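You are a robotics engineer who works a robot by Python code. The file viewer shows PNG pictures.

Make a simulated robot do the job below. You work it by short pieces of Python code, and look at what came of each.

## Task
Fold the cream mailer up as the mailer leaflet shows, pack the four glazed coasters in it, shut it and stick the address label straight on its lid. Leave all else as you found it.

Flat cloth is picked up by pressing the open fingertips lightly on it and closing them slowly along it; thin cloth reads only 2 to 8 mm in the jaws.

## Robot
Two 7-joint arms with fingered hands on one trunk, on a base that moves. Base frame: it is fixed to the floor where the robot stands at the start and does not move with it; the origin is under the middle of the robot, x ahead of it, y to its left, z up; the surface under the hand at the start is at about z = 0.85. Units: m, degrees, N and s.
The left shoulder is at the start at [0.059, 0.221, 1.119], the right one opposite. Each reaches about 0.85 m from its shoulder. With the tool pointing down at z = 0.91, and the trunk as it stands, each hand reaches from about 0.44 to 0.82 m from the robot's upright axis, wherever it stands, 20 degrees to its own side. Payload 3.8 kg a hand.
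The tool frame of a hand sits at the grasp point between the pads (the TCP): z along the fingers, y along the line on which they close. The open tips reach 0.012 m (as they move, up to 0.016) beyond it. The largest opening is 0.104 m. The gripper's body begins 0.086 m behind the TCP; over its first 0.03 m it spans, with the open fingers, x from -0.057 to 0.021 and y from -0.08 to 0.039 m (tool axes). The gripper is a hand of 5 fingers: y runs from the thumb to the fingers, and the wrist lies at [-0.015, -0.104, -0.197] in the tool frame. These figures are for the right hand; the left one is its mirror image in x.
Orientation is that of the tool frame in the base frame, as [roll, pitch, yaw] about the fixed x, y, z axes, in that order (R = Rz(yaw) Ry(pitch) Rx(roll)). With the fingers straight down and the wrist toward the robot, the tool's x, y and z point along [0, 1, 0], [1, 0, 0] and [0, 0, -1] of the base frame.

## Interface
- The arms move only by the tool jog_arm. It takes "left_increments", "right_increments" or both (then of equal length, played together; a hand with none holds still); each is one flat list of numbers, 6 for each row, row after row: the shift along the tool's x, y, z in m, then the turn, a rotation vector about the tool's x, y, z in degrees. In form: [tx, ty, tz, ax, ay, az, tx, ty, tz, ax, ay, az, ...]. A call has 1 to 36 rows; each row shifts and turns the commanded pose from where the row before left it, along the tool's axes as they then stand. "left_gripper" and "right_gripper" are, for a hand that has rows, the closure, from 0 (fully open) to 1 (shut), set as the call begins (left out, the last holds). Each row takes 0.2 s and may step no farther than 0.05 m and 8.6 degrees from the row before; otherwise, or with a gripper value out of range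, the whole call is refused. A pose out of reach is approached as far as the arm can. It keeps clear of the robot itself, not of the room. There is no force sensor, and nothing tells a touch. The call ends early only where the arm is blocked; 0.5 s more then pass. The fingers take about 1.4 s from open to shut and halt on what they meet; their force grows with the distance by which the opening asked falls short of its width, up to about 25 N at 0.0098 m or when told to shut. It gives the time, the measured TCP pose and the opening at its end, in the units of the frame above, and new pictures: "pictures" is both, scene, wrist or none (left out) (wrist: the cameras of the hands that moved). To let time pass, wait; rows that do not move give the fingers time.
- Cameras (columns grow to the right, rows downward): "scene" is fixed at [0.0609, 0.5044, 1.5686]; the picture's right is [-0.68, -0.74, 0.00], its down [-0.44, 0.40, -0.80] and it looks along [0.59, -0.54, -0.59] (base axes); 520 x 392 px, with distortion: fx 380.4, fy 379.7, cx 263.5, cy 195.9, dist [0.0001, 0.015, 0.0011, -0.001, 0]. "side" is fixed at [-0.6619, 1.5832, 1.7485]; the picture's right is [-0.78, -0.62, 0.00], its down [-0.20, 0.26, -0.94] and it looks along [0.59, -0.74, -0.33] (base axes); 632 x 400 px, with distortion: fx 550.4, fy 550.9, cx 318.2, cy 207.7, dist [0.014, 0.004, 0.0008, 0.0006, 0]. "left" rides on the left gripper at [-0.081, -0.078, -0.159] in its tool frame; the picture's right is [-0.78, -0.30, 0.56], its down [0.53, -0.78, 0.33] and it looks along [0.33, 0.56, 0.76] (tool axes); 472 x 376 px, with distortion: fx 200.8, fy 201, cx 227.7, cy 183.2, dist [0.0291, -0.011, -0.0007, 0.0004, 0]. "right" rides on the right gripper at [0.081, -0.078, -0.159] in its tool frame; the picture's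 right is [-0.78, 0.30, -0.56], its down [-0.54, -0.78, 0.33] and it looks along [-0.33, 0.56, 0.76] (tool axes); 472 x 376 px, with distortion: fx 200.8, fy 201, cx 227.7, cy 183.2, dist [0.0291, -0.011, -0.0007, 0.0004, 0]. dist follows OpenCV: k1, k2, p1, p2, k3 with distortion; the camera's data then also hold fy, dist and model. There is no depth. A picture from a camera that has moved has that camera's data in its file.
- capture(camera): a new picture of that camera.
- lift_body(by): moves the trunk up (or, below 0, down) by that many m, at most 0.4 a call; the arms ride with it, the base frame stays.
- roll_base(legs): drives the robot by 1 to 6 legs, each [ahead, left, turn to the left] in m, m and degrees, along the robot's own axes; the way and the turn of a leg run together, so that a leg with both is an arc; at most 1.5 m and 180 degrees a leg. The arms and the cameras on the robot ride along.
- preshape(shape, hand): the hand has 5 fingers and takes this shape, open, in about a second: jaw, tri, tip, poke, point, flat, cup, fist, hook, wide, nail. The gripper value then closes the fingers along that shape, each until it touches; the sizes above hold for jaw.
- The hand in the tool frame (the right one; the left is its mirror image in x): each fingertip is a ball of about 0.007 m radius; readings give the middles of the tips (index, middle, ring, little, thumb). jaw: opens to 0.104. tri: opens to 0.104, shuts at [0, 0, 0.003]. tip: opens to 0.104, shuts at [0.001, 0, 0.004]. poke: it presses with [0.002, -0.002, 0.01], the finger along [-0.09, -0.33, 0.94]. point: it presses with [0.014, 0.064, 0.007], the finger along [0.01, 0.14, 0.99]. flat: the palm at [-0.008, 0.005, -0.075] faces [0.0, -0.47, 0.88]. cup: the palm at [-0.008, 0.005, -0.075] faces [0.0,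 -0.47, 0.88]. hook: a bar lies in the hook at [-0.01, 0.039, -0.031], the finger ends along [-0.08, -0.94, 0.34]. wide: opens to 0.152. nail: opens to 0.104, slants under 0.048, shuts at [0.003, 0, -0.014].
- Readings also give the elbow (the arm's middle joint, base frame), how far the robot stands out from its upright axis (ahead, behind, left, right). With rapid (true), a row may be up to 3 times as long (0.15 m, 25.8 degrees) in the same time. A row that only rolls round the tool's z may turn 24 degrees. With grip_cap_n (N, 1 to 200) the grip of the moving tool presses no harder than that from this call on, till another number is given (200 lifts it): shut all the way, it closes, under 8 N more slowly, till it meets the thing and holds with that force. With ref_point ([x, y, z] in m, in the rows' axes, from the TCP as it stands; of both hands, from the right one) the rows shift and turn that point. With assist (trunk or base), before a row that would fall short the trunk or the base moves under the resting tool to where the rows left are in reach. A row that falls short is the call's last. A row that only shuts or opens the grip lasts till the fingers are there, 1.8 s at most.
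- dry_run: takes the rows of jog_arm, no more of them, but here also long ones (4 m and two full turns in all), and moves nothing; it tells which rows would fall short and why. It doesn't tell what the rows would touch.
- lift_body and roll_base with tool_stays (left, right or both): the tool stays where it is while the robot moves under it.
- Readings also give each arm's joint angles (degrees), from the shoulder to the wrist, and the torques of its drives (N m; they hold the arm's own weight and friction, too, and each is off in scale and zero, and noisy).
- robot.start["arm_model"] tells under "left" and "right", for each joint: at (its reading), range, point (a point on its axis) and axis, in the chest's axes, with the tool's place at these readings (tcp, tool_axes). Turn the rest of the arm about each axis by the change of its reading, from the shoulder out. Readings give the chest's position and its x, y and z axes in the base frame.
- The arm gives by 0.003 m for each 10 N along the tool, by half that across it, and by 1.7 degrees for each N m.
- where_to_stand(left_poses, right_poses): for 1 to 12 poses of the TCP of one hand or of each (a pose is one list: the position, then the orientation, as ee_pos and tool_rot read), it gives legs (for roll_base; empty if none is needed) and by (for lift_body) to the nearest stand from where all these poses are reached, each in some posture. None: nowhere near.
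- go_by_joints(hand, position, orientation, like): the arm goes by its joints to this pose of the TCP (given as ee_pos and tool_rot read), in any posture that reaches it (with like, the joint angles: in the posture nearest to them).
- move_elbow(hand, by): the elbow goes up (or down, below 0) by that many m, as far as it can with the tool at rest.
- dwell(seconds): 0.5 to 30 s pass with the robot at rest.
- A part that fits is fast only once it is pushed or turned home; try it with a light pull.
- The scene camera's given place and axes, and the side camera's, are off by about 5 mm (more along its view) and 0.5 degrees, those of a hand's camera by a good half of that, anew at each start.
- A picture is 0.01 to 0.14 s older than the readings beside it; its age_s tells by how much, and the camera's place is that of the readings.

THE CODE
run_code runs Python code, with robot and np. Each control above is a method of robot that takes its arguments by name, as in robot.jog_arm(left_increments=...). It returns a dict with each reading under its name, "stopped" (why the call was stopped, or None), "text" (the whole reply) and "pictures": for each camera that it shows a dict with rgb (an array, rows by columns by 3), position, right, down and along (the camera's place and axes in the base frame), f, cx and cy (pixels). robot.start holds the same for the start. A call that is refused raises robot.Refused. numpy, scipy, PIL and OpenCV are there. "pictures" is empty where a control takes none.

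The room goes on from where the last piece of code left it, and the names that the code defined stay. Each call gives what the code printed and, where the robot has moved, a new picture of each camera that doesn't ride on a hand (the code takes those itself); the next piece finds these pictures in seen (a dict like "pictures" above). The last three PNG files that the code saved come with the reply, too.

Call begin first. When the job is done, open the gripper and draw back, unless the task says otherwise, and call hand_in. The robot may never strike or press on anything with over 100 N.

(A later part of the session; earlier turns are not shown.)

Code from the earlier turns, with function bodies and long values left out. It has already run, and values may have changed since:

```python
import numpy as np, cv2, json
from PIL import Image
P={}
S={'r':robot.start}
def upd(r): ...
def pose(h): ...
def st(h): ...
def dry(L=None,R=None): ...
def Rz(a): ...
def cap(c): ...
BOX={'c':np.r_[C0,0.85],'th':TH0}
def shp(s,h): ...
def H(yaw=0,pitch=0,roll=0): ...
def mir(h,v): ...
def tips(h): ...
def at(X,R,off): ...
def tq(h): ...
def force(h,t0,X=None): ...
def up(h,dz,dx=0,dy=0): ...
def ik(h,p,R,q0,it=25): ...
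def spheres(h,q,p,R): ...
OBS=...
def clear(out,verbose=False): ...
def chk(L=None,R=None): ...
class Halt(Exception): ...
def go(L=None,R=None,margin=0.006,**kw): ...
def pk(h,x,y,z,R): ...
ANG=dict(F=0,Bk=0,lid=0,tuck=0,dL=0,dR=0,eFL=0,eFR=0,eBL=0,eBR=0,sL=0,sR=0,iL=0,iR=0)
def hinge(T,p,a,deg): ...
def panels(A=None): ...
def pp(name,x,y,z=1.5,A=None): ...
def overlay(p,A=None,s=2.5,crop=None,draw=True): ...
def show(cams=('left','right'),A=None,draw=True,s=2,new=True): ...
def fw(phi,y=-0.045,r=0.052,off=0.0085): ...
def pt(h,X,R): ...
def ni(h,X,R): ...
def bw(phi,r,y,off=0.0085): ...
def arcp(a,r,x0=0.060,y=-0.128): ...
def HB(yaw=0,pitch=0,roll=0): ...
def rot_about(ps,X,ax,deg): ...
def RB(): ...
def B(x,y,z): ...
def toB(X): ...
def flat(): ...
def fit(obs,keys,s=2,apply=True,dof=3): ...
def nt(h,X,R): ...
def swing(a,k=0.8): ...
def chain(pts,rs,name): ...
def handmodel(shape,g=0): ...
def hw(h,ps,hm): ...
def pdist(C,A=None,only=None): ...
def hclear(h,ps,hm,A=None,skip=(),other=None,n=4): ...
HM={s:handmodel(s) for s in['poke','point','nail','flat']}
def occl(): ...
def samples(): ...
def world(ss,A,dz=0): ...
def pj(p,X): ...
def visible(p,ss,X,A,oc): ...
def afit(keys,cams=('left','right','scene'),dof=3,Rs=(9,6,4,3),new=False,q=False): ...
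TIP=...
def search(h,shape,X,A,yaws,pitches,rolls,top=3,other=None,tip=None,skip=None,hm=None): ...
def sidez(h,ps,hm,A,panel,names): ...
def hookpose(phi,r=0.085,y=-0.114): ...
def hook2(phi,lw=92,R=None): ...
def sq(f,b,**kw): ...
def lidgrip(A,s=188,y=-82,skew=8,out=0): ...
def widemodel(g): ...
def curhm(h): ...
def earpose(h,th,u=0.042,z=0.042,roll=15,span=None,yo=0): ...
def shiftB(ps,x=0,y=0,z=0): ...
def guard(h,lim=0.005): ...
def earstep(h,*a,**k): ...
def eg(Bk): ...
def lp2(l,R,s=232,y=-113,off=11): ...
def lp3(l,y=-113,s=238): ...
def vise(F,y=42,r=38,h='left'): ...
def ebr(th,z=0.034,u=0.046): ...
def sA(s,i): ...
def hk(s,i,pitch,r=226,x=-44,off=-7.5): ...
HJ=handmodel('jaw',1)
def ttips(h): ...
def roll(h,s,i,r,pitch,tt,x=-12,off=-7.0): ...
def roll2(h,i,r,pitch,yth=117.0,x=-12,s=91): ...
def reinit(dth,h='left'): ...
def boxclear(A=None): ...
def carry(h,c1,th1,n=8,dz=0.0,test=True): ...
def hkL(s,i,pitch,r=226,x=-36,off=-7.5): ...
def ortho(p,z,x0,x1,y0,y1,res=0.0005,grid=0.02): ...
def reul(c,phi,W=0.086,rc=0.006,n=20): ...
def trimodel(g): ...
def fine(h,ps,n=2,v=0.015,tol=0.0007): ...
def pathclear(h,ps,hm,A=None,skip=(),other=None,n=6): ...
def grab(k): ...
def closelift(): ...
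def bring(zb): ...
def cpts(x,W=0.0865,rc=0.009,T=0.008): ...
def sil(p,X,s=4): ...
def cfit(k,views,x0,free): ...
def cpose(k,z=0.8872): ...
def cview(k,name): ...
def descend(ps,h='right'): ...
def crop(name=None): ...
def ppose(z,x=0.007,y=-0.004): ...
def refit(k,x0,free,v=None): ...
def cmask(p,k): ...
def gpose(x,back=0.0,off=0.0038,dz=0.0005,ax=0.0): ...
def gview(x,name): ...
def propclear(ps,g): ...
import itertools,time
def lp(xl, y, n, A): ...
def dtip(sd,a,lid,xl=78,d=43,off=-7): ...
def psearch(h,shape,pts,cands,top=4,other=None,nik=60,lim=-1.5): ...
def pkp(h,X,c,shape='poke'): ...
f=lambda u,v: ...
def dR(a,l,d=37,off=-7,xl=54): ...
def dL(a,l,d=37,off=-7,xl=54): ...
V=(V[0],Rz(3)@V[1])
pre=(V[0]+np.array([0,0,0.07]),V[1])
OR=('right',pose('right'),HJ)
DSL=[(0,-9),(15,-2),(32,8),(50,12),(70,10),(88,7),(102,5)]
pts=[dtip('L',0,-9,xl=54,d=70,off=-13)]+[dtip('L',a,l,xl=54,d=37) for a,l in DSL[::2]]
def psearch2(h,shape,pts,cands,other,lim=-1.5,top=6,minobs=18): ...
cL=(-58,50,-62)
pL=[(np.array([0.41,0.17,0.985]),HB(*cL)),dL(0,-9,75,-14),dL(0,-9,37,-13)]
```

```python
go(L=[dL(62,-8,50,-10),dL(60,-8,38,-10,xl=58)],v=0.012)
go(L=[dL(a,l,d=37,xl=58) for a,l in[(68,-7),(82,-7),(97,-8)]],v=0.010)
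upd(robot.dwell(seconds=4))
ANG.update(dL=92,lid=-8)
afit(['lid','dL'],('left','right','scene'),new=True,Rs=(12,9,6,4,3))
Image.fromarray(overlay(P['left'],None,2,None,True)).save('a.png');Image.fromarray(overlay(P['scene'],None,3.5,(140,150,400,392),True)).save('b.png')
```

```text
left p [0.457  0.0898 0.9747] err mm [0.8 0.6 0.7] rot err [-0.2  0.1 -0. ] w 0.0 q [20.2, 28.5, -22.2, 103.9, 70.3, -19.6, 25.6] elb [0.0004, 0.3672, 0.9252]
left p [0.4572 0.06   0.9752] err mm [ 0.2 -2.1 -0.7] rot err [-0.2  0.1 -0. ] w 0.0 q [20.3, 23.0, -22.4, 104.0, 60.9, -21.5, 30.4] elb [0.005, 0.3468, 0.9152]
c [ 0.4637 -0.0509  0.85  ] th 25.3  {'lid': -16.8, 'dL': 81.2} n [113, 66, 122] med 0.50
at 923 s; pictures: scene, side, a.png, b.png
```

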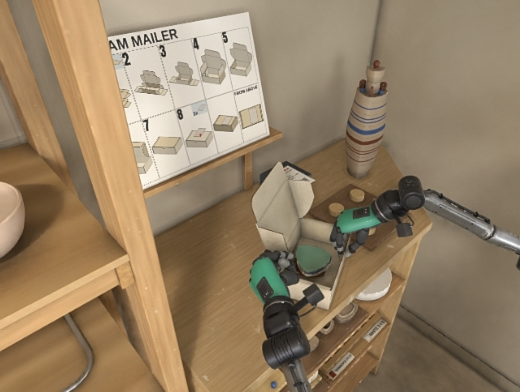

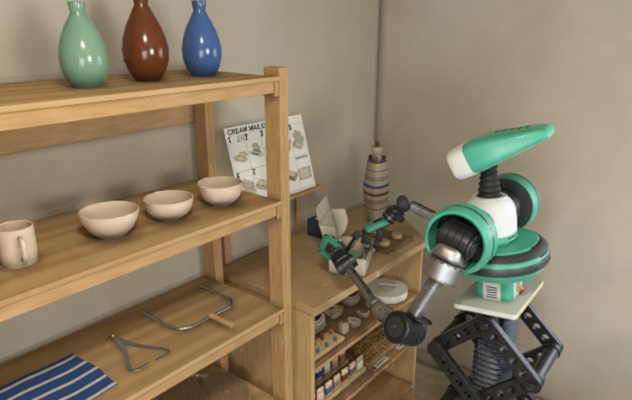

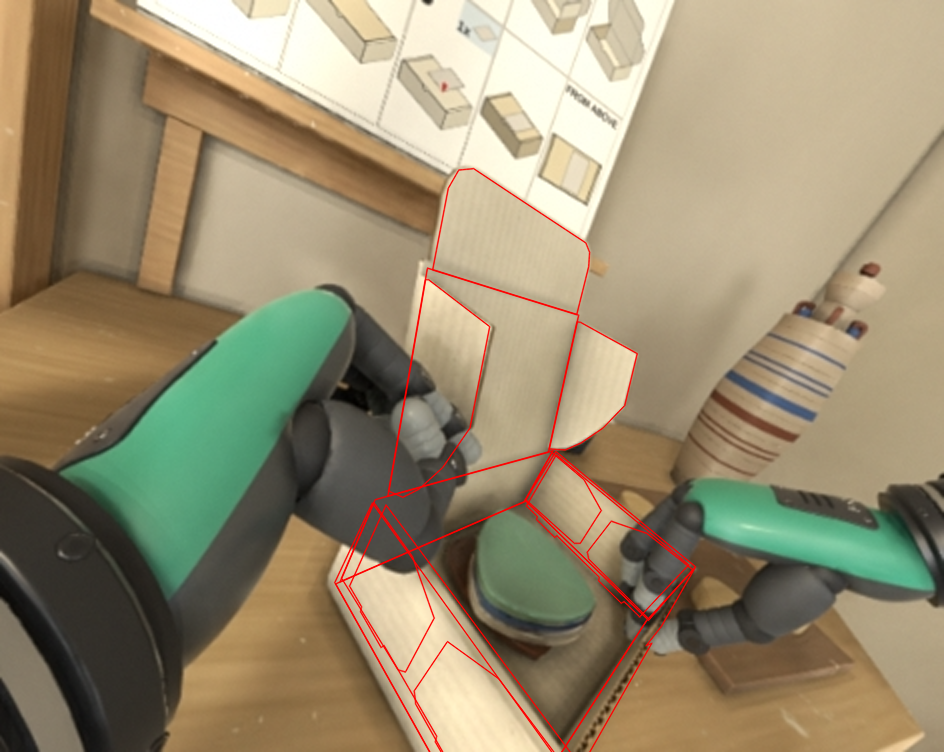

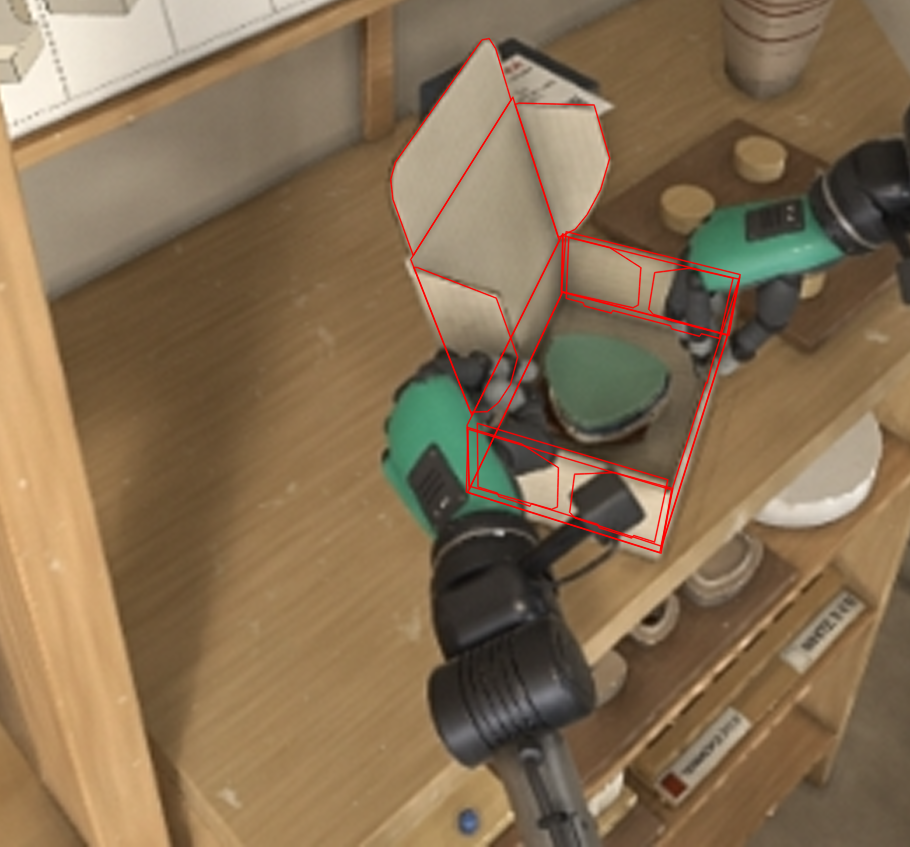

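```python
go(L=[dL(70,-12,40,-7,xl=58),dL(45,-12,42,-10,xl=58),dL(35,-12,55,-35,xl=58)],v=0.015)
upd(robot.dwell(seconds=1))
ANG.update(dL=60,lid=-12)
afit(['lid','dL','dR','Bk'],('left','right','scene'),new=True,Rs=(12,9,6,4,3),dof=6)
show(('left','right','scene'),new=False);flat()
```

```text
left p [0.4659 0.1345 0.9685] err mm [ 0.   0.6 -0.1] rot err [-0.1 -0.1 -0.2] w 0.0 q [20.5, 33.5, -20.3, 100.5, 87.7, -19.0, 12.3] elb [-0.0013, 0.3931, 0.9377]
c [ 0.4642 -0.0502  0.8492] th 24.6 [-0.1084 -0.7283] {'lid': -7.9, 'dL': 54.4, 'dR': 69.4, 'Bk': 83.7} n [115, 65, 139] med 0.47
at 926 s; pictures: scene, side, v0_left.png, v1_right.png, v2_scene.png
```

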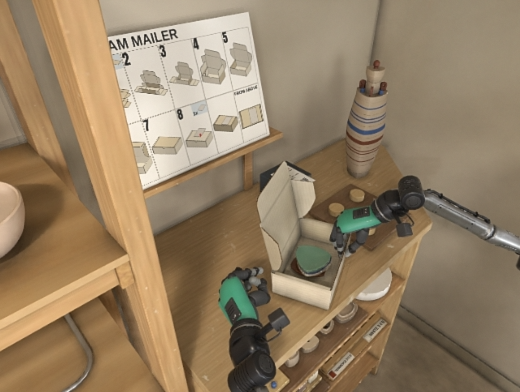

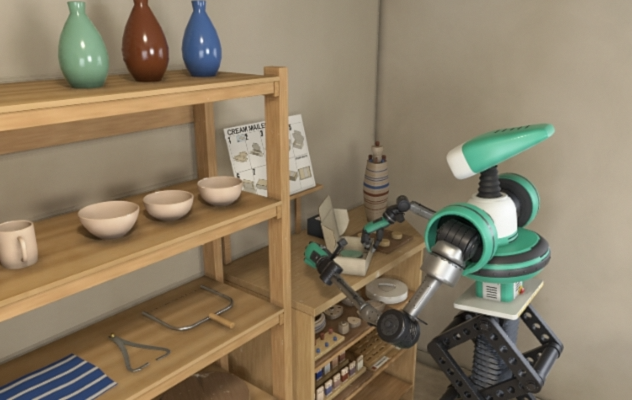

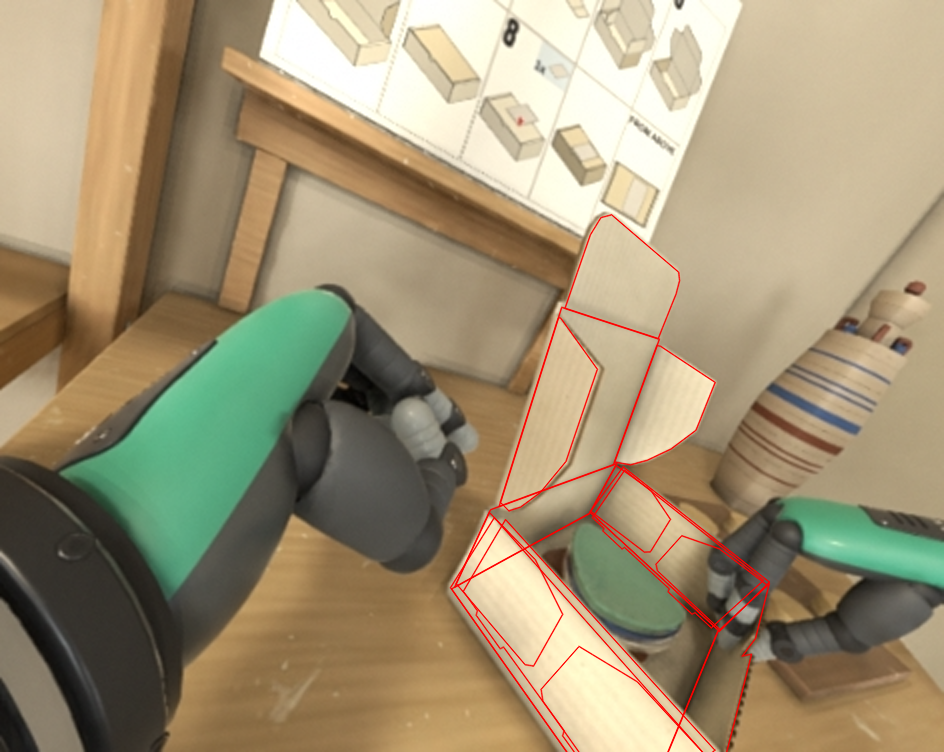

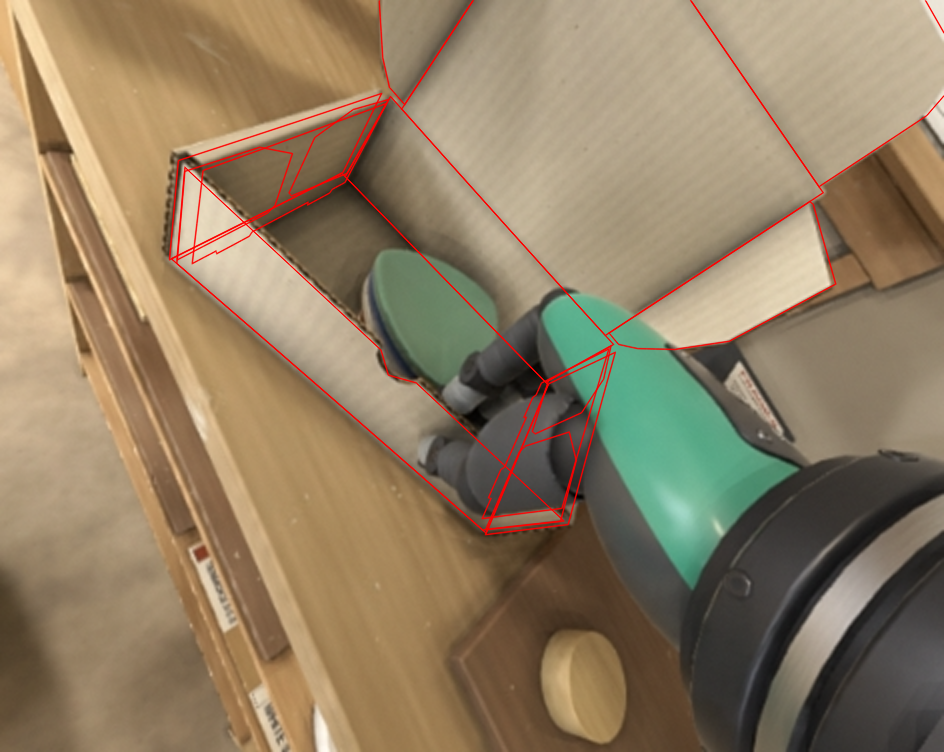

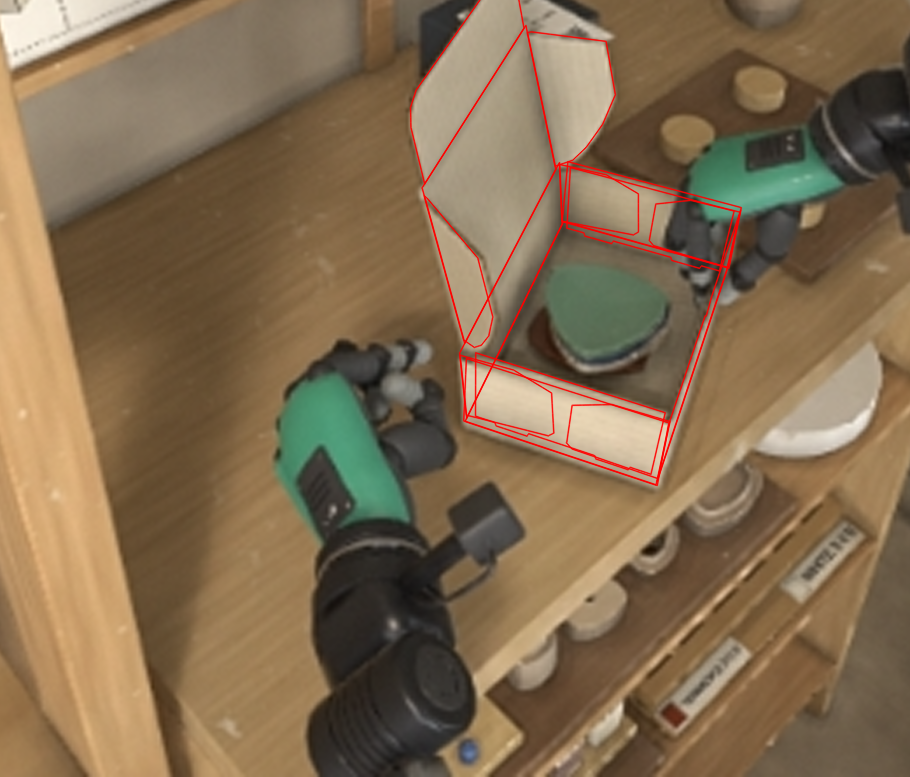

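```python
import inspect
print(BOX, ANG)
print(st('left')); print(st('right'))
print(TIP); print(OBS)
```

```text
{'c': array([ 0.4642, -0.0502,  0.85  ]), 'th': 24.59320802573918, 'tilt': array([0., 0.])} {'F': 88.9, 'Bk': 83.7, 'lid': -7.9, 'tuck': 1.5, 'dL': 54.4, 'dR': 69.4, 'eFL': 90, 'eFR': 90, 'eBL': 90, 'eBR': 90, 'sL': 90, 'sR': 90, 'iL': 180, 'iR': 180}
left p [0.4658 0.1342 0.9684] err mm [-0.1  0.3 -0.2] rot err [-0.3  0.1 -0.2] w 0.0 q [20.5, 33.4, -20.4, 100.6, 87.6, -19.0, 12.4] elb [-0.0013, 0.3931, 0.9377]
None
right p [ 0.4208 -0.112   0.8936] err mm [ 2.2 -1.1  3.9] rot err [ 0.2 -0.2 -0.4] w 0.0001 q [32.8, 35.4, -24.6, 108.6, 46.9, -73.1, -1.2] elb [0.0735, -0.3569, 0.9653]
None
{'poke': array([0.002 , 0.002 , 0.0035]), 'point': array([0.014 , 0.0637, 0.0016]), 'flat': array([-0.011,  0.105, -0.018]), 'nail': array([ 0.0003, -0.029 , -0.0146])}
{'shelf': ([0.425, 0.345, 0], [0.9, 1.5, 1.8]), 'ledge': ([0.695, -0.165, 1.085], [0.85, 0.29, 1.105]), 'leaflet': ([0.715, -0.14, 1.1], [0.85, 0.275, 1.4]), 'beam': ([0.79, -0.16, 1.04], [0.85, 0.29, 1.1]), 'wall': ([0.82, -1, 0], [1, 1, 2]), 'table': ([0.345, -0.55, 0.3], [0.85, 0.33, 0.85]), 'disp': ([0.645, -0.29, 0.85], [0.8, -0.165, 0.93]), 'vase': ([0.6, -0.56, 0.85], [0.73, -0.42, 1.3]), 'coasters': ([0.39, -0.42, 0.85], [0.615, -0.205, 0.893])}
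at 926 s; pictures: none, as the robot has not moved
```

```python
show(('scene','left','right'),new=True)
```

```text
at 926 s; pictures: v0_scene.png, v1_left.png, v2_right.png
```

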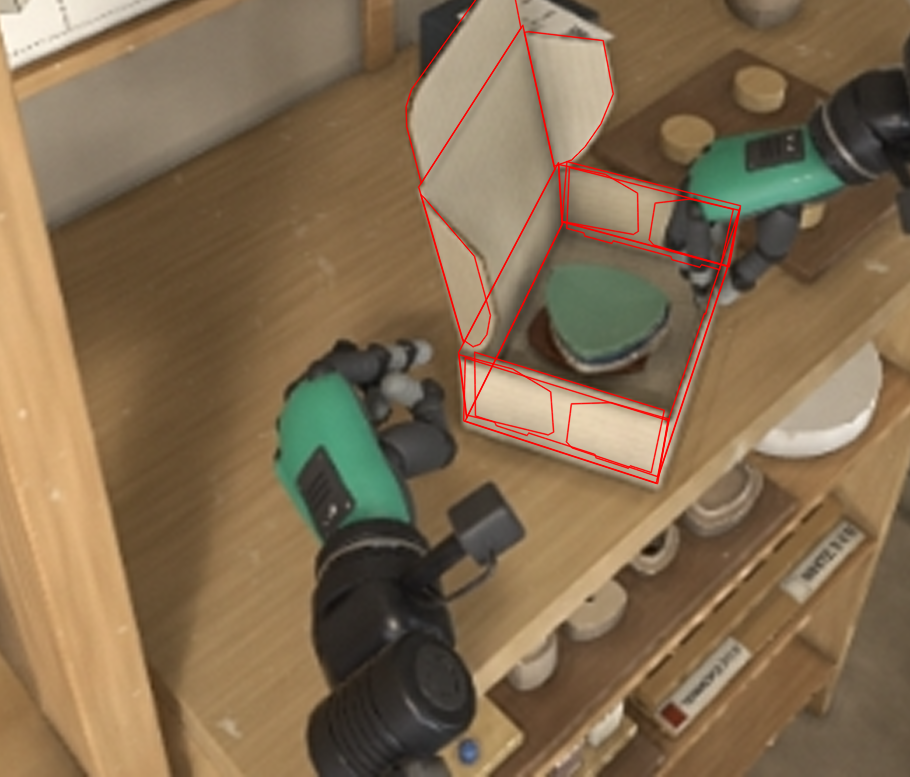

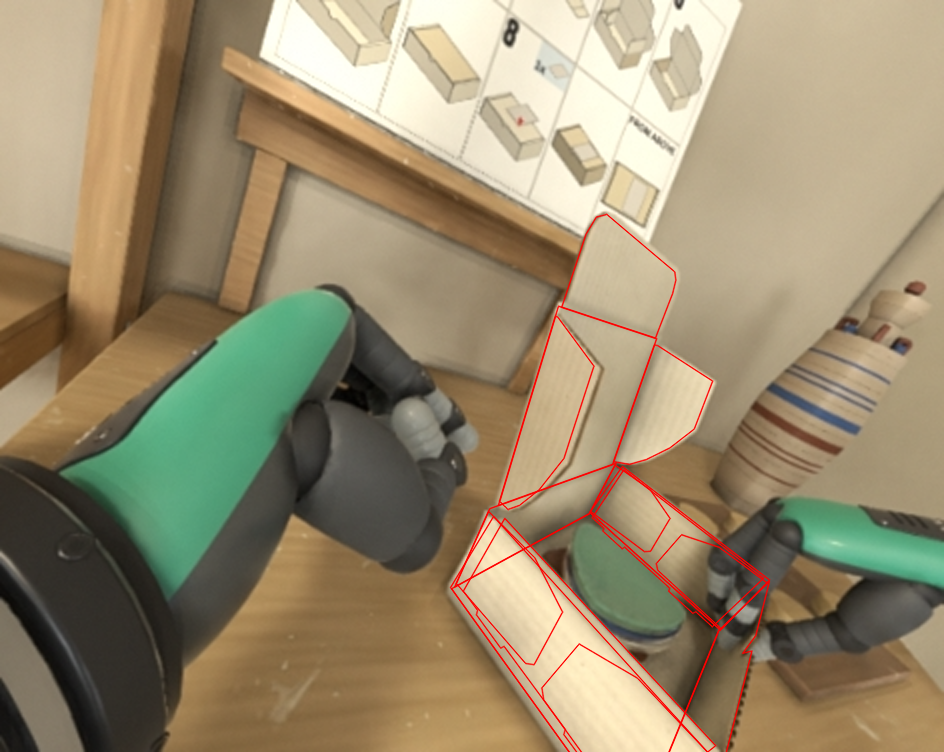

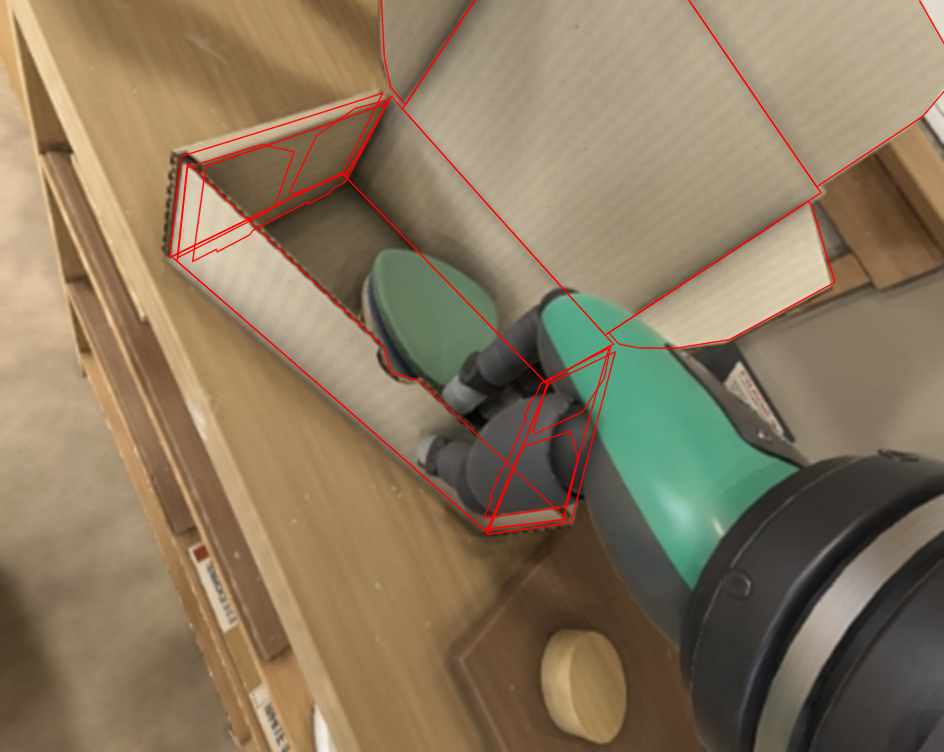

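```python
Lp=(np.array([0.40,0.19,1.04]),H(-30,55,0))
mid=up('left',0.02,-0.01,0.03)
print(pathclear('left',[mid,Lp],HM['poke']))
print(chk([mid,Lp],None))
go(L=[mid,Lp],v=0.03)
go(R=up('right',0.003),v=0.01)
path=carry('right',(0.482,0.012),1.0,n=6)
print(chk(None,path)); print(dry(None,path))
```

```text
[(45.0, 'dL', 'indtip'), (56.2, 'shelf', 'flange'), (65.0, 'lid', 'indtip')]
{} {'left': array([  5.,  49.,  -6., 128.,  49., -17.,   4.])}
{'left shelf': (0.056, 1, 'flange'), 'left ledge': (0.238, 0, 'palm'), 'left leaflet': (0.261, 0, 'palm'), 'left beam': (0.318, 0, 'palm'), 'left wall': (0.341, 0, 'palm'), 'left table': (0.083, 0, 'wrist'), 'left disp': (0.422, 0, 'palm'), 'left vase': (0.641, 0, 'palm'), 'left coasters': (0.424, 0, 'palm'), 'arms': (0.282, 11, 'cam-cam')}
left p [0.4013 0.1894 1.0388] err mm [ 1.3 -0.6 -1.2] rot err [ 0.  -0.1  0.1] w 0.0 q [4.9, 49.0, -5.9, 128.0, 48.7, -16.7, 3.1] elb [-0.0633, 0.4542, 0.9783]
right p [ 0.4207 -0.1117  0.894 ] err mm [ 2.1 -0.8  1.3] rot err [-0.  -0.1 -0.5] w 0.0001 q [33.0, 35.4, -24.6, 108.7, 47.0, -73.4, -1.1] elb [0.0732, -0.3552, 0.9648]
0.17 [(41, 'floor', 'coasters'), (41, 'sR', 'coasters'), (43, 'F', 'coasters')]
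0.33 [(53, 'floor', 'coasters'), (53, 'sR', 'coasters'), (56, 'F', 'coasters')]
0.5 [(66, 'floor', 'coasters'), (66, 'sR', 'coasters'), (69, 'F', 'coasters')]
0.67 [(79, 'floor', 'coasters'), (79, 'sR', 'coasters'), (82, 'F', 'coasters')]
0.83 [(93, 'floor', 'coasters'), (93, 'sR', 'coasters'), (93, 'tuck', 'ledge')]
1.0 [(95, 'tuck', 'ledge'), (108, 'floor', 'coasters'), (108, 'sR', 'coasters')]
{} {'right': array([ 36.,  20., -36., 110.,  16., -84.,  31.])}
{'right shelf': (0.312, 5, 'cam'), 'right ledge': (0.252, 0, 'palm'), 'right leaflet': (0.276, 0, 'palm'), 'right beam': (0.329, 0, 'palm'), 'right wall': (0.352, 0, 'palm'), 'right table': (0.104, 0, 'palm'), 'right disp': (0.186, 0, 'palm'), 'right vase': (0.302, 0, 'wrist'), 'right coasters': (0.095, 0, 'palm'), 'arms': (0.153, 5, 'palm-cam')}
every row is in reach
right fingertips at the last pose, as now bent (base frame): [[0.422, -0.018, 0.889], [0.424, -0.035, 0.891], [0.425, -0.051, 0.894], [0.427, -0.066, 0.906], [0.41, -0.027, 0.89]]
{'stopped': None, 'text': 'every row is in reach\nright fingertips at the last pose, as now bent (base frame): [[0.422, -0.018, 0.889], [0.424, -0.035, 0.891], [0.425, -0.051, 0.894], [0.427, -0.066, 0.906], [0.41, -0.027, 0.89]]', 'every row is in reach': '', 'right fingertips at the last pose, as now bent (base frame)': [[0.422, -0.018, 0.889], [0.424, -0.035, 0.891], [0.425, -0.051, 0.894], [0.427, -0.066, 0.906], [0.41, -0.027, 0.89]], 'pictures': {}}
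at 929 s; pictures: scene, side
```

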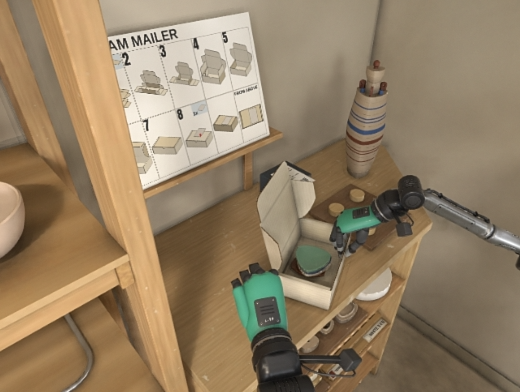

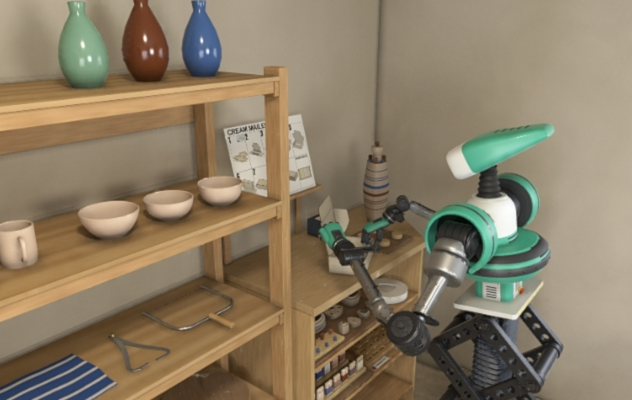

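```python
go(R=path,v=0.008,w=2)
BOX['c']=np.array([0.482,0.012,0.85]);BOX['th']=1.0
ANG.update(Bk=87,lid=-11)
show(('scene','left','right'),new=True)
```

```text
right p [ 0.4172 -0.0248  0.8935] err mm [1.2 0.7 0.8] rot err [0.1 0.  0. ] w 0.0001 q [36.4, 20.1, -36.0, 109.9, 15.6, -84.5, 30.3] elb [0.0982, -0.2822, 0.9399]
at 933 s; pictures: scene, side, v0_scene.png, v1_left.png, v2_right.png
```

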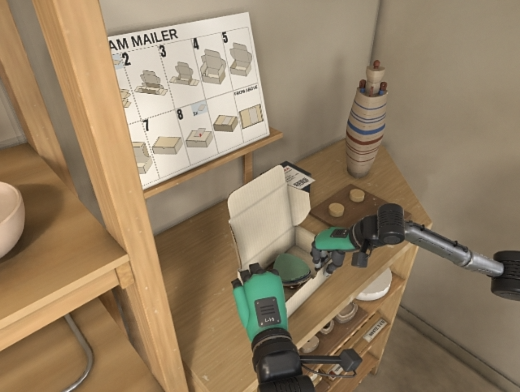

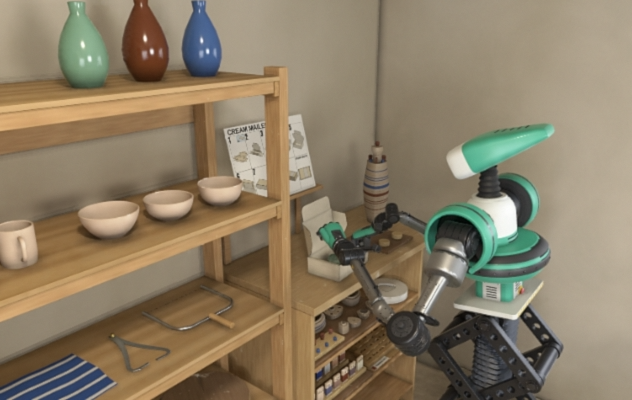

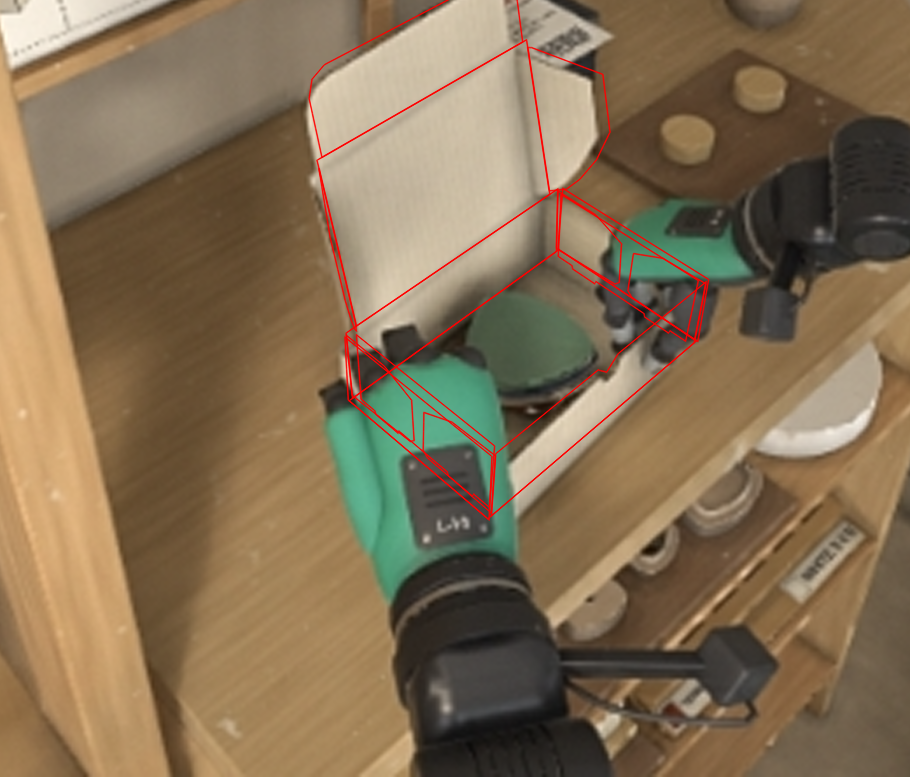

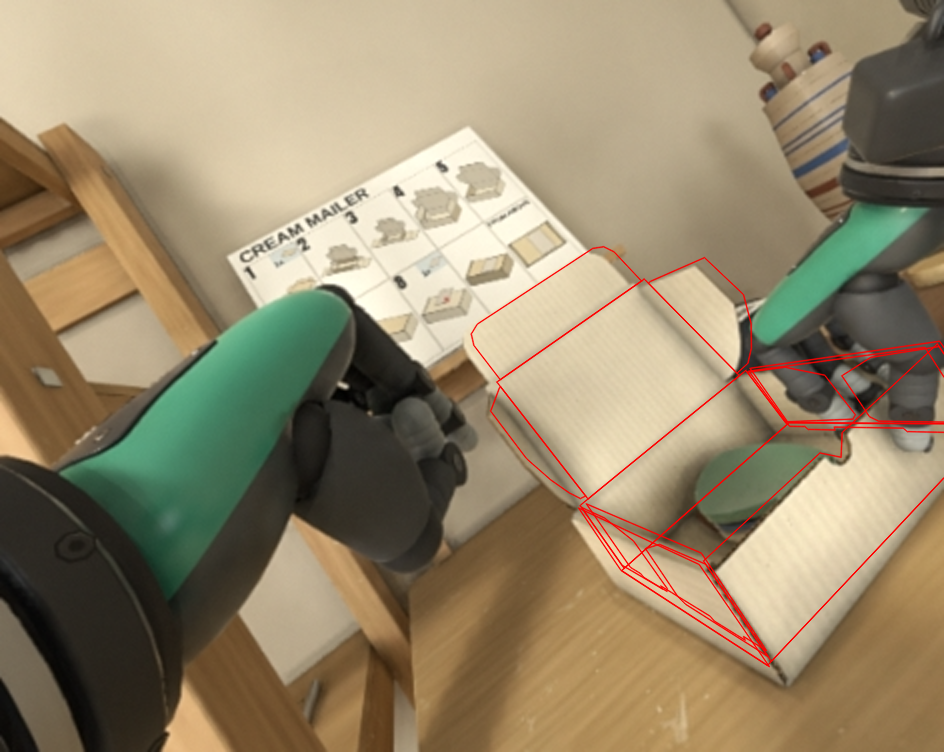

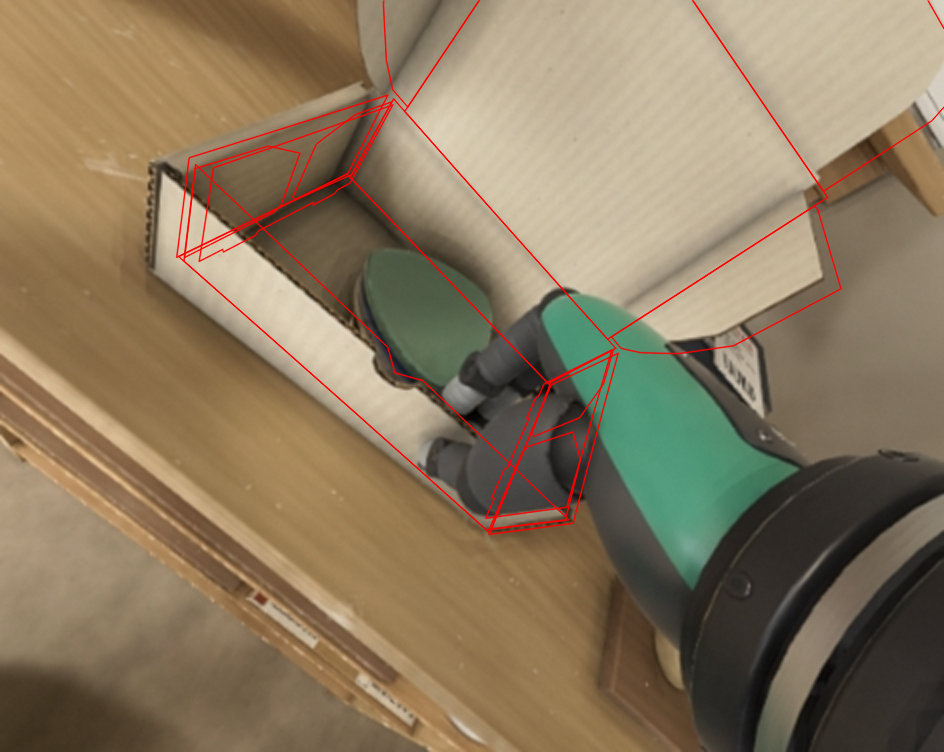

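```python
reinit(4.5,'right')
afit(['lid','dL','dR','tuck'],cams=('left','right','scene'))
go(gr=0.87);go(gr=0.87)
print(ttips('right'))
go(R=up('right',0.05),v=0.012)
afit(['lid','dL','dR','tuck'],cams=('left','right','scene'),new=True)
show(('left','right'),new=False)
```

```text
c [0.4772 0.0162 0.85  ] th 5.3  {'lid': -11.2, 'dL': 54.7, 'dR': 69.3, 'tuck': 2.7} n [99, 59, 88] med 0.50
right p [ 0.4176 -0.0261  0.8945] err mm [ 1.6 -0.6  1.8] rot err [0.1 0.  0.1] w 0.0136 q [36.5, 20.1, -36.0, 109.8, 15.7, -84.5, 30.2] elb [0.0982, -0.2822, 0.9399]
right p [ 0.4175 -0.0261  0.8945] err mm [ 1.5 -0.6  1.8] rot err [0.1 0.  0.1] w 0.0146 q [36.5, 20.1, -36.0, 109.8, 15.7, -84.5, 30.2] elb [0.0982, -0.2822, 0.9399]
[[ 0.0061  0.0141  0.0044]
 [-0.0105  0.014   0.0044]
 [-0.0271  0.0143  0.0006]
 [-0.0424  0.0154 -0.0118]
 [-0.0004 -0.0145  0.0032]]
right p [ 0.4171 -0.0249  0.9424] err mm [ 1.1  0.6 -0.3] rot err [0.1 0.  0.1] w 0.0146 q [41.3, 18.5, -34.1, 111.8, 18.2, -91.6, 29.5] elb [0.1139, -0.2757, 0.9559]
c [0.4773 0.0176 0.85  ] th 4.6  {'lid': -11.2, 'dL': 56.2, 'dR': 69.8, 'tuck': 3.3} n [106, 74, 90] med 0.47
at 935 s; pictures: scene, side, v0_left.png, v1_right.png
```

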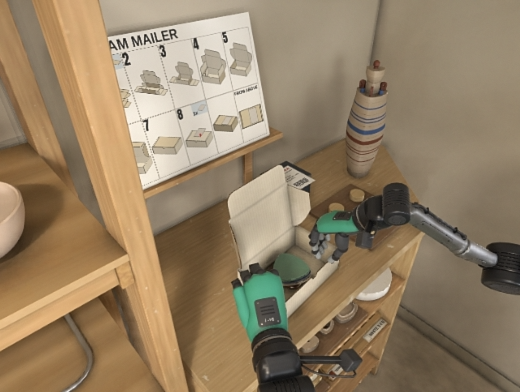

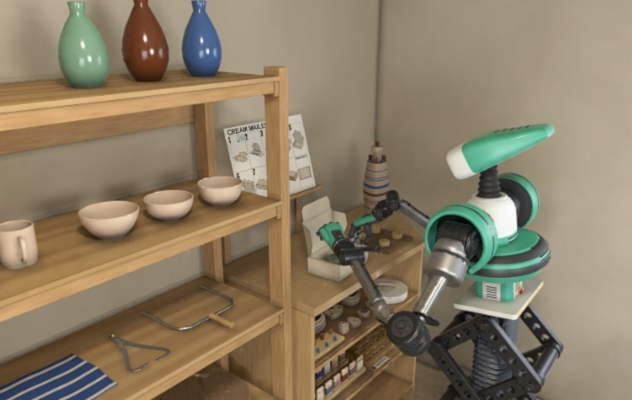

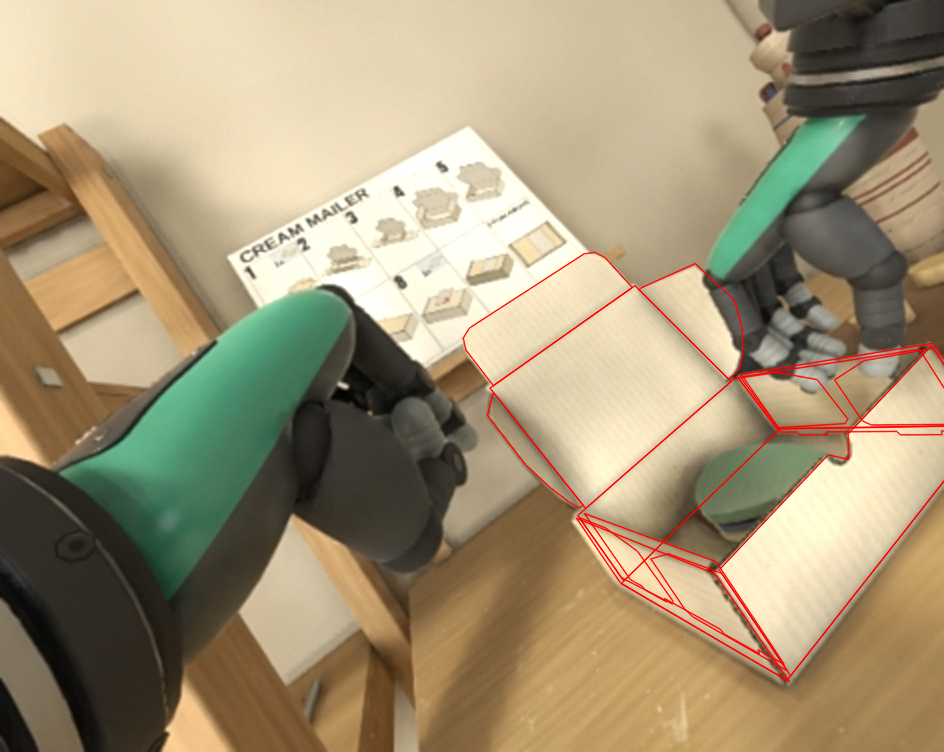

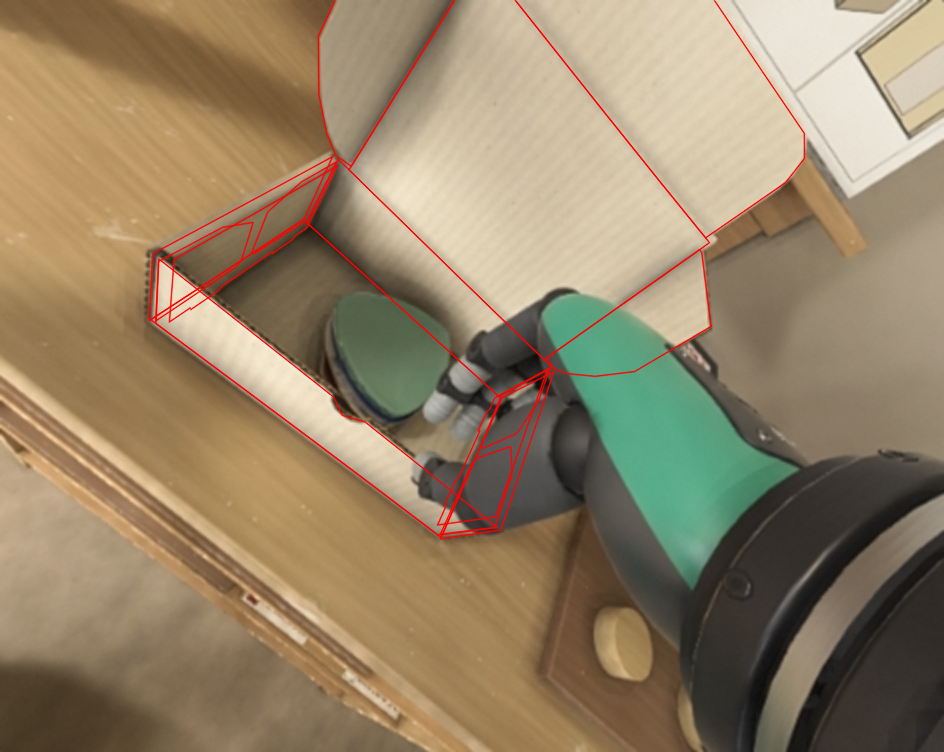

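```python
go(R=(np.array([0.40,-0.17,1.05]),H(40,35,0)),v=0.03)
shp('point','right');shp('point','left')
LB=3.0
def tk(t,l=LB,xt=42,y=0,off=-7):
    A={'lid':l,'tuck':t};return pp('tuck',256+xt,y,off,A),A
XB=lp(106,0,-8.5,{'lid':LB})
c1=[(y,p,r) for y in(-45,-30,-15) for p in(50,58,66,74) for r in(-20,0,20)]
psearch2('left','point',[(XB,{'lid':LB,'tuck':0}),(XB,{'lid':LB,'tuck':95})],c1,None,top=8)
```

```text
right p [ 0.4001 -0.1705  1.0508] err mm [ 0.1 -0.5  0.8] rot err [ 0.1 -0.1  0.2] w 0.0146 q [14.9, 41.3, 8.1, 124.8, 71.1, -58.1, -15.0] elb [0.0031, -0.3983, 0.9661]
left point (-15, 66, -20) (7.9, 'tuck', 'ind0') 60.4 [[13, -14, -19, 92, -98, -10, 105], [13, -14, -19, 92, -98, -10, 105]]
left point (-30, 66, -20) (7.3, 'tuck', 'ind0') 56.8 [[19, 2, -22, 93, 26, -1, 1], [19, 2, -22, 93, 26, -1, 1]]
left point (-15, 66, 0) (7.0, 'tuck', 'ind0') 65.4 [[13, -14, -14, 95, -27, -1, 14], [13, -14, -14, 95, -27, -1, 14]]
left point (-15, 74, 20) (6.6, 'tuck', 'lit0') 36.1 [[18, -1, -19, 90, 0, 8, -19], [18, -1, -19, 90, 0, 8, -19]]
left point (-30, 66, 0) (5.8, 'tuck', 'ring0') 59.1 [[24, 12, -27, 92, 25, 1, -7], [24, 12, -27, 92, 25, 1, -7]]
left point (-15, 74, 0) (3.3, 'F', 'flange') 32.1 [[14, -17, -10, 86, -21, 14, 6], [14, -17, -10, 86, -21, 14, 6]]
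left point (-15, 58, -20) (1.0, 'tuck', 'ind0') 89.5 [[12, -16, -16, 99, -25, -14, 30], [12, -16, -16, 99, -25, -14, 30]]
left point (-15, 74, -20) (0.9, 'F', 'palm') 30.9 [[24, 3, -38, 84, -104, -34, 130], [24, 3, -38, 84, -104, -34, 130]]
at 941 s; pictures: scene, side
```

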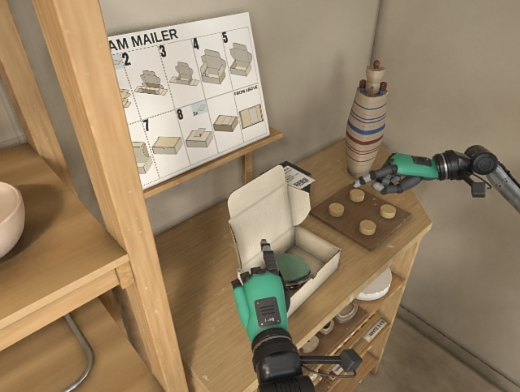

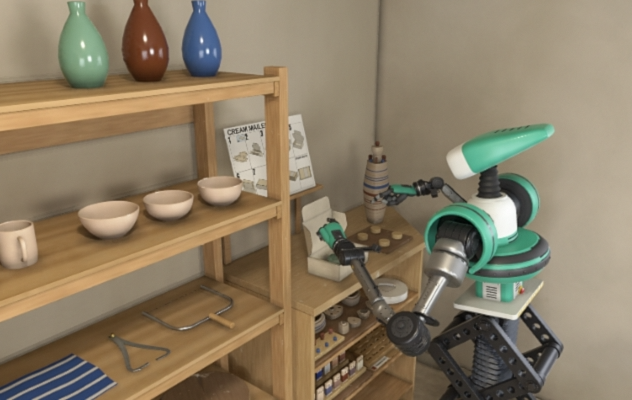

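```python
cB=(-35,60,-10)
XB=lp(104,0,-8.5,{'lid':LB})
PB=pkp('left',XB,cB,'point')
print(hclear('left',PB,HM['point'],{'lid':LB,'tuck':92},('indtip',),None,5))
print(ik('left',*PB,S['r']['left_joint angles'],60))
pts=[tk(0,-11.2),tk(0),tk(30),tk(60),tk(92)]
c2=[(y,p,r) for y in(45,60,75,90) for p in(-10,5,20,35,50) for r in(-30,-15,0,15,30)]
psearch2('right','point',pts,c2,('left',PB,HM['point']),top=10)
print()
psearch2('right','poke',pts,c2,('left',PB,HM['point']),top=6)
```

```text
[(4.4, 'tuck', 'ind0'), (4.5, 'lid', 'ind2'), (10.3, 'dL', 'palm'), (27.4, 'sL', 'flange'), (28.5, 'F', 'flange')]
(array([ 26.0349,  16.0936, -28.8373,  94.7096,  35.0903,  -7.1921,  -1.0492]), np.float64(6.692753292254585e-05))

right poke (45, 20, 15) (0.6, 'tuck', 'ind1') 43.4 [[82, 7, -29, 42, 71, -67, -25], [61, 20, -29, 82, 68, -69, -7]]
right poke (45, 5, 0) (-0.1, 'tuck', 'ind1') 46.3 [[93, 0, -38, 29, 60, -72, -28], [72, 16, -39, 78, 58, -81, -7]]
right poke (45, 35, 30) (-1.2, 'tuck', 'mid2') 45.1 [[69, 10, -21, 52, 79, -58, -21], [49, 19, -21, 87, 74, -57, -5]]
at 941 s; pictures: none, as the robot has not moved
```

```python
def psearch3(h,shape,pts,cands,other,top=12,skip=('indtip','ind2')):
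    res=[];tip=mir(h,TIP[shape])
    for c in cands:
        R=HB(*c);m=(1e9,);mo=1e9;m2=1e9
        for X,A in pts:
            ps=at(X,R,tip)
            cl=hclear(h,ps,HM[shape],A,skip,other,30);m=min(m,cl[0]);mo=min([mo]+[x[0] for x in cl if x[1] in OBS])
            m2=min(m2,hclear(h,ps,HM[shape],A,('indtip',),other,1)[0][0])
            if m[0]<-4: break
        res.append((min(m[0],8)+m2,c,m,m2,mo))
    res.sort(key=lambda t:-t[0])
    for m0,c,m,m2,mo in res[:top]:
        qs=[]
        for X,A in (pts[0],pts[-1]):
            q,e=ik(h,*at(X,HB(*c),tip),S['r'][h+'_joint angles'],60);qs.append((np.round(q).astype(int).tolist(),round(e,3)))
        print(shape,c,m,m2,mo,qs)
pts=[tk(0,-11.2,45),tk(0,xt=45),tk(30,xt=45),tk(60,xt=45),tk(92,xt=45)]
c2=[(y,p,r) for y in(30,45,60,75,90) for p in(-25,-10,5,20,35,50) for r in(-30,-15,0,15,30)]
psearch3('right','point',pts,c2,('left',PB,HM['point']))
psearch3('right','poke',pts,c2,('left',PB,HM['point']))
```

```text
point (45, -25, 30) (3.4, 'tuck', 'ind1') 0.1 7.7 [([80, 19, -37, 64, 71, -92, -5], np.float64(0.128)), ([99, 10, -71, 28, 106, -99, -21], np.float64(0.021))]
point (60, -10, 30) (2.0, 'tuck', 'ind1') -0.3 11.0 [([77, 14, -26, 59, 68, -92, -21], np.float64(0.115)), ([94, 5, -40, 18, 81, -103, -38], np.float64(0.012))]
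point (60, -25, 15) (2.5, 'tuck', 'ind1') -1.5 23.5 [([89, 21, -53, 65, 73, -88, -21], np.float64(0.127)), ([105, 0, -75, 16, 97, -101, -41], np.float64(0.014))]
point (75, -10, 15) (1.3, 'tuck', 'ind1') -1.6 17.1 [([76, 15, -30, 67, 62, -91, -38], np.float64(0.126)), ([96, 5, -49, 24, 82, -101, -53], np.float64(0.013))]
point (30, -25, 30) (0.9, 'tuck', 'ind1') -1.5 37.7 [([85, 14, -36, 51, 71, -93, 3], np.float64(0.08)), ([93, 14, -59, 39, 95, -98, -2], np.float64(0.0))]
point (75, 5, 30) (-0.4, 'tuck', 'th2') -0.4 6.1 [([63, -4, 6, 72, 42, -102, -38], np.float64(0.142)), ([86, 9, -34, 28, 87, -101, -46], np.float64(0.023))]
point (45, -25, 15) (1.4, 'tuck', 'ind1') -2.4 43.2 [([84, 14, -38, 62, 60, -95, -10], np.float64(0.102)), ([102, 7, -72, 31, 95, -99, -19], np.float64(0.0))]
point (75, -25, 15) (-0.9, 'leaflet', 'flange') -0.9 -0.9 [([85, 18, -46, 67, 65, -93, -37], np.float64(0.148)), ([105, 10, -82, 37, 104, -96, -45], np.float64(0.044))]
point (30, -25, 15) (0.3, 'tuck', 'ind1') -3.4 57.2 [([94, 14, -53, 50, 73, -90, 2], np.float64(0.065)), ([94, 16, -61, 52, 84, -98, 5], np.float64(0.0))]
point (45, -10, 30) (-1.0, 'tuck', 'ind1') -2.3 36.5 [([80, 8, -18, 48, 59, -94, -15], np.float64(0.066)), ([81, 15, -36, 48, 81, -99, -13], np.float64(0.0))]
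point (90, -25, 0) (0.4, 'tuck', 'ind1') -3.8 42.9 [([86, 9, -39, 59, 52, -95, -61], np.float64(0.109)), ([106, -1, -76, 22, 92, -98, -67], np.float64(0.009))]
point (60, -10, 15) (-0.5, 'tuck', 'ind1') -3.1 42.8 [([82, 5, -18, 50, 50, -96, -34], np.float64(0.074)), ([88, 11, -42, 43, 77, -100, -31], np.float64(0.0))]
poke (30, -25, 0) (9.1, 'tuck', 'th2') 2.6 28.3 [([87, 4, -44, 53, 45, -89, 2], np.float64(0.084)), ([101, 0, -74, 34, 79, -91, 1], np.float64(0.0))]
poke (30, -25, 15) (9.8, 'tuck', 'th2') 2.6 16.7 [([80, 2, -27, 55, 43, -92, 0], np.float64(0.098)), ([102, -7, -62, 11, 81, -92, -12], np.float64(0.002))]
poke (30, -10, 15) (8.6, 'tuck', 'ind1') 2.6 30.6 [([87, 0, -26, 39, 46, -83, -6], np.float64(0.043)), ([80, 10, -39, 59, 61, -91, 5], np.float64(0.0))]
poke (45, -25, 15) (8.8, 'tuck', 'ind1') 2.6 15.7 [([79, 6, -32, 60, 49, -91, -10], np.float64(0.118)), ([97, 1, -60, 31, 81, -94, -16], np.float64(0.021))]
poke (30, -10, 30) (6.8, 'tuck', 'th2') 3.3 18.0 [([78, 1, -14, 50, 47, -85, -1], np.float64(0.066)), ([80, 10, -35, 50, 72, -89, 2], np.float64(0.0))]
poke (30, -25, -15) (7.4, 'tuck', 'th2') 2.4 37.5 [([104, 7, -81, 46, 69, -79, 8], np.float64(0.071)), ([105, 0, -86, 44, 76, -90, 9], np.float64(0.0))]
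poke (45, -10, 30) (6.2, 'tuck', 'th2') 2.9 11.7 [([69, -7, 1, 64, 33, -95, -15], np.float64(0.11)), ([97, -3, -38, 11, 77, -92, -27], np.float64(0.001))]
poke (45, -10, 15) (6.9, 'tuck', 'ind1') 2.0 26.3 [([78, -2, -15, 52, 38, -89, -18], np.float64(0.074)), ([86, 6, -41, 45, 68, -92, -14], np.float64(0.0))]
poke (45, -25, 0) (6.4, 'tuck', 'ind1') 2.2 28.0 [([113, 15, -101, 50, 103, -65, -6], np.float64(0.094)), ([102, -3, -74, 28, 83, -91, -16], np.float64(0.0))]
poke (30, -10, 0) (6.4, 'tuck', 'ind1') 1.9 39.7 [([95, -5, -37, 28, 44, -79, -9], np.float64(0.023)), ([81, 9, -44, 66, 50, -93, 7], np.float64(0.0))]
poke (30, 5, 30) (6.2, 'tuck', 'th2') 2.1 32.8 [([94, 0, -30, 18, 70, -72, -14], np.float64(0.007)), ([66, 17, -30, 74, 67, -79, 10], np.float64(0.0))]
poke (60, -25, 15) (5.3, 'tuck', 'ind1') 1.7 15.3 [([68, -4, -14, 74, 29, -101, -30], np.float64(0.154)), ([98, 5, -68, 37, 89, -94, -27], np.float64(0.037))]
at 941 s; pictures: none, as the robot has not moved
```

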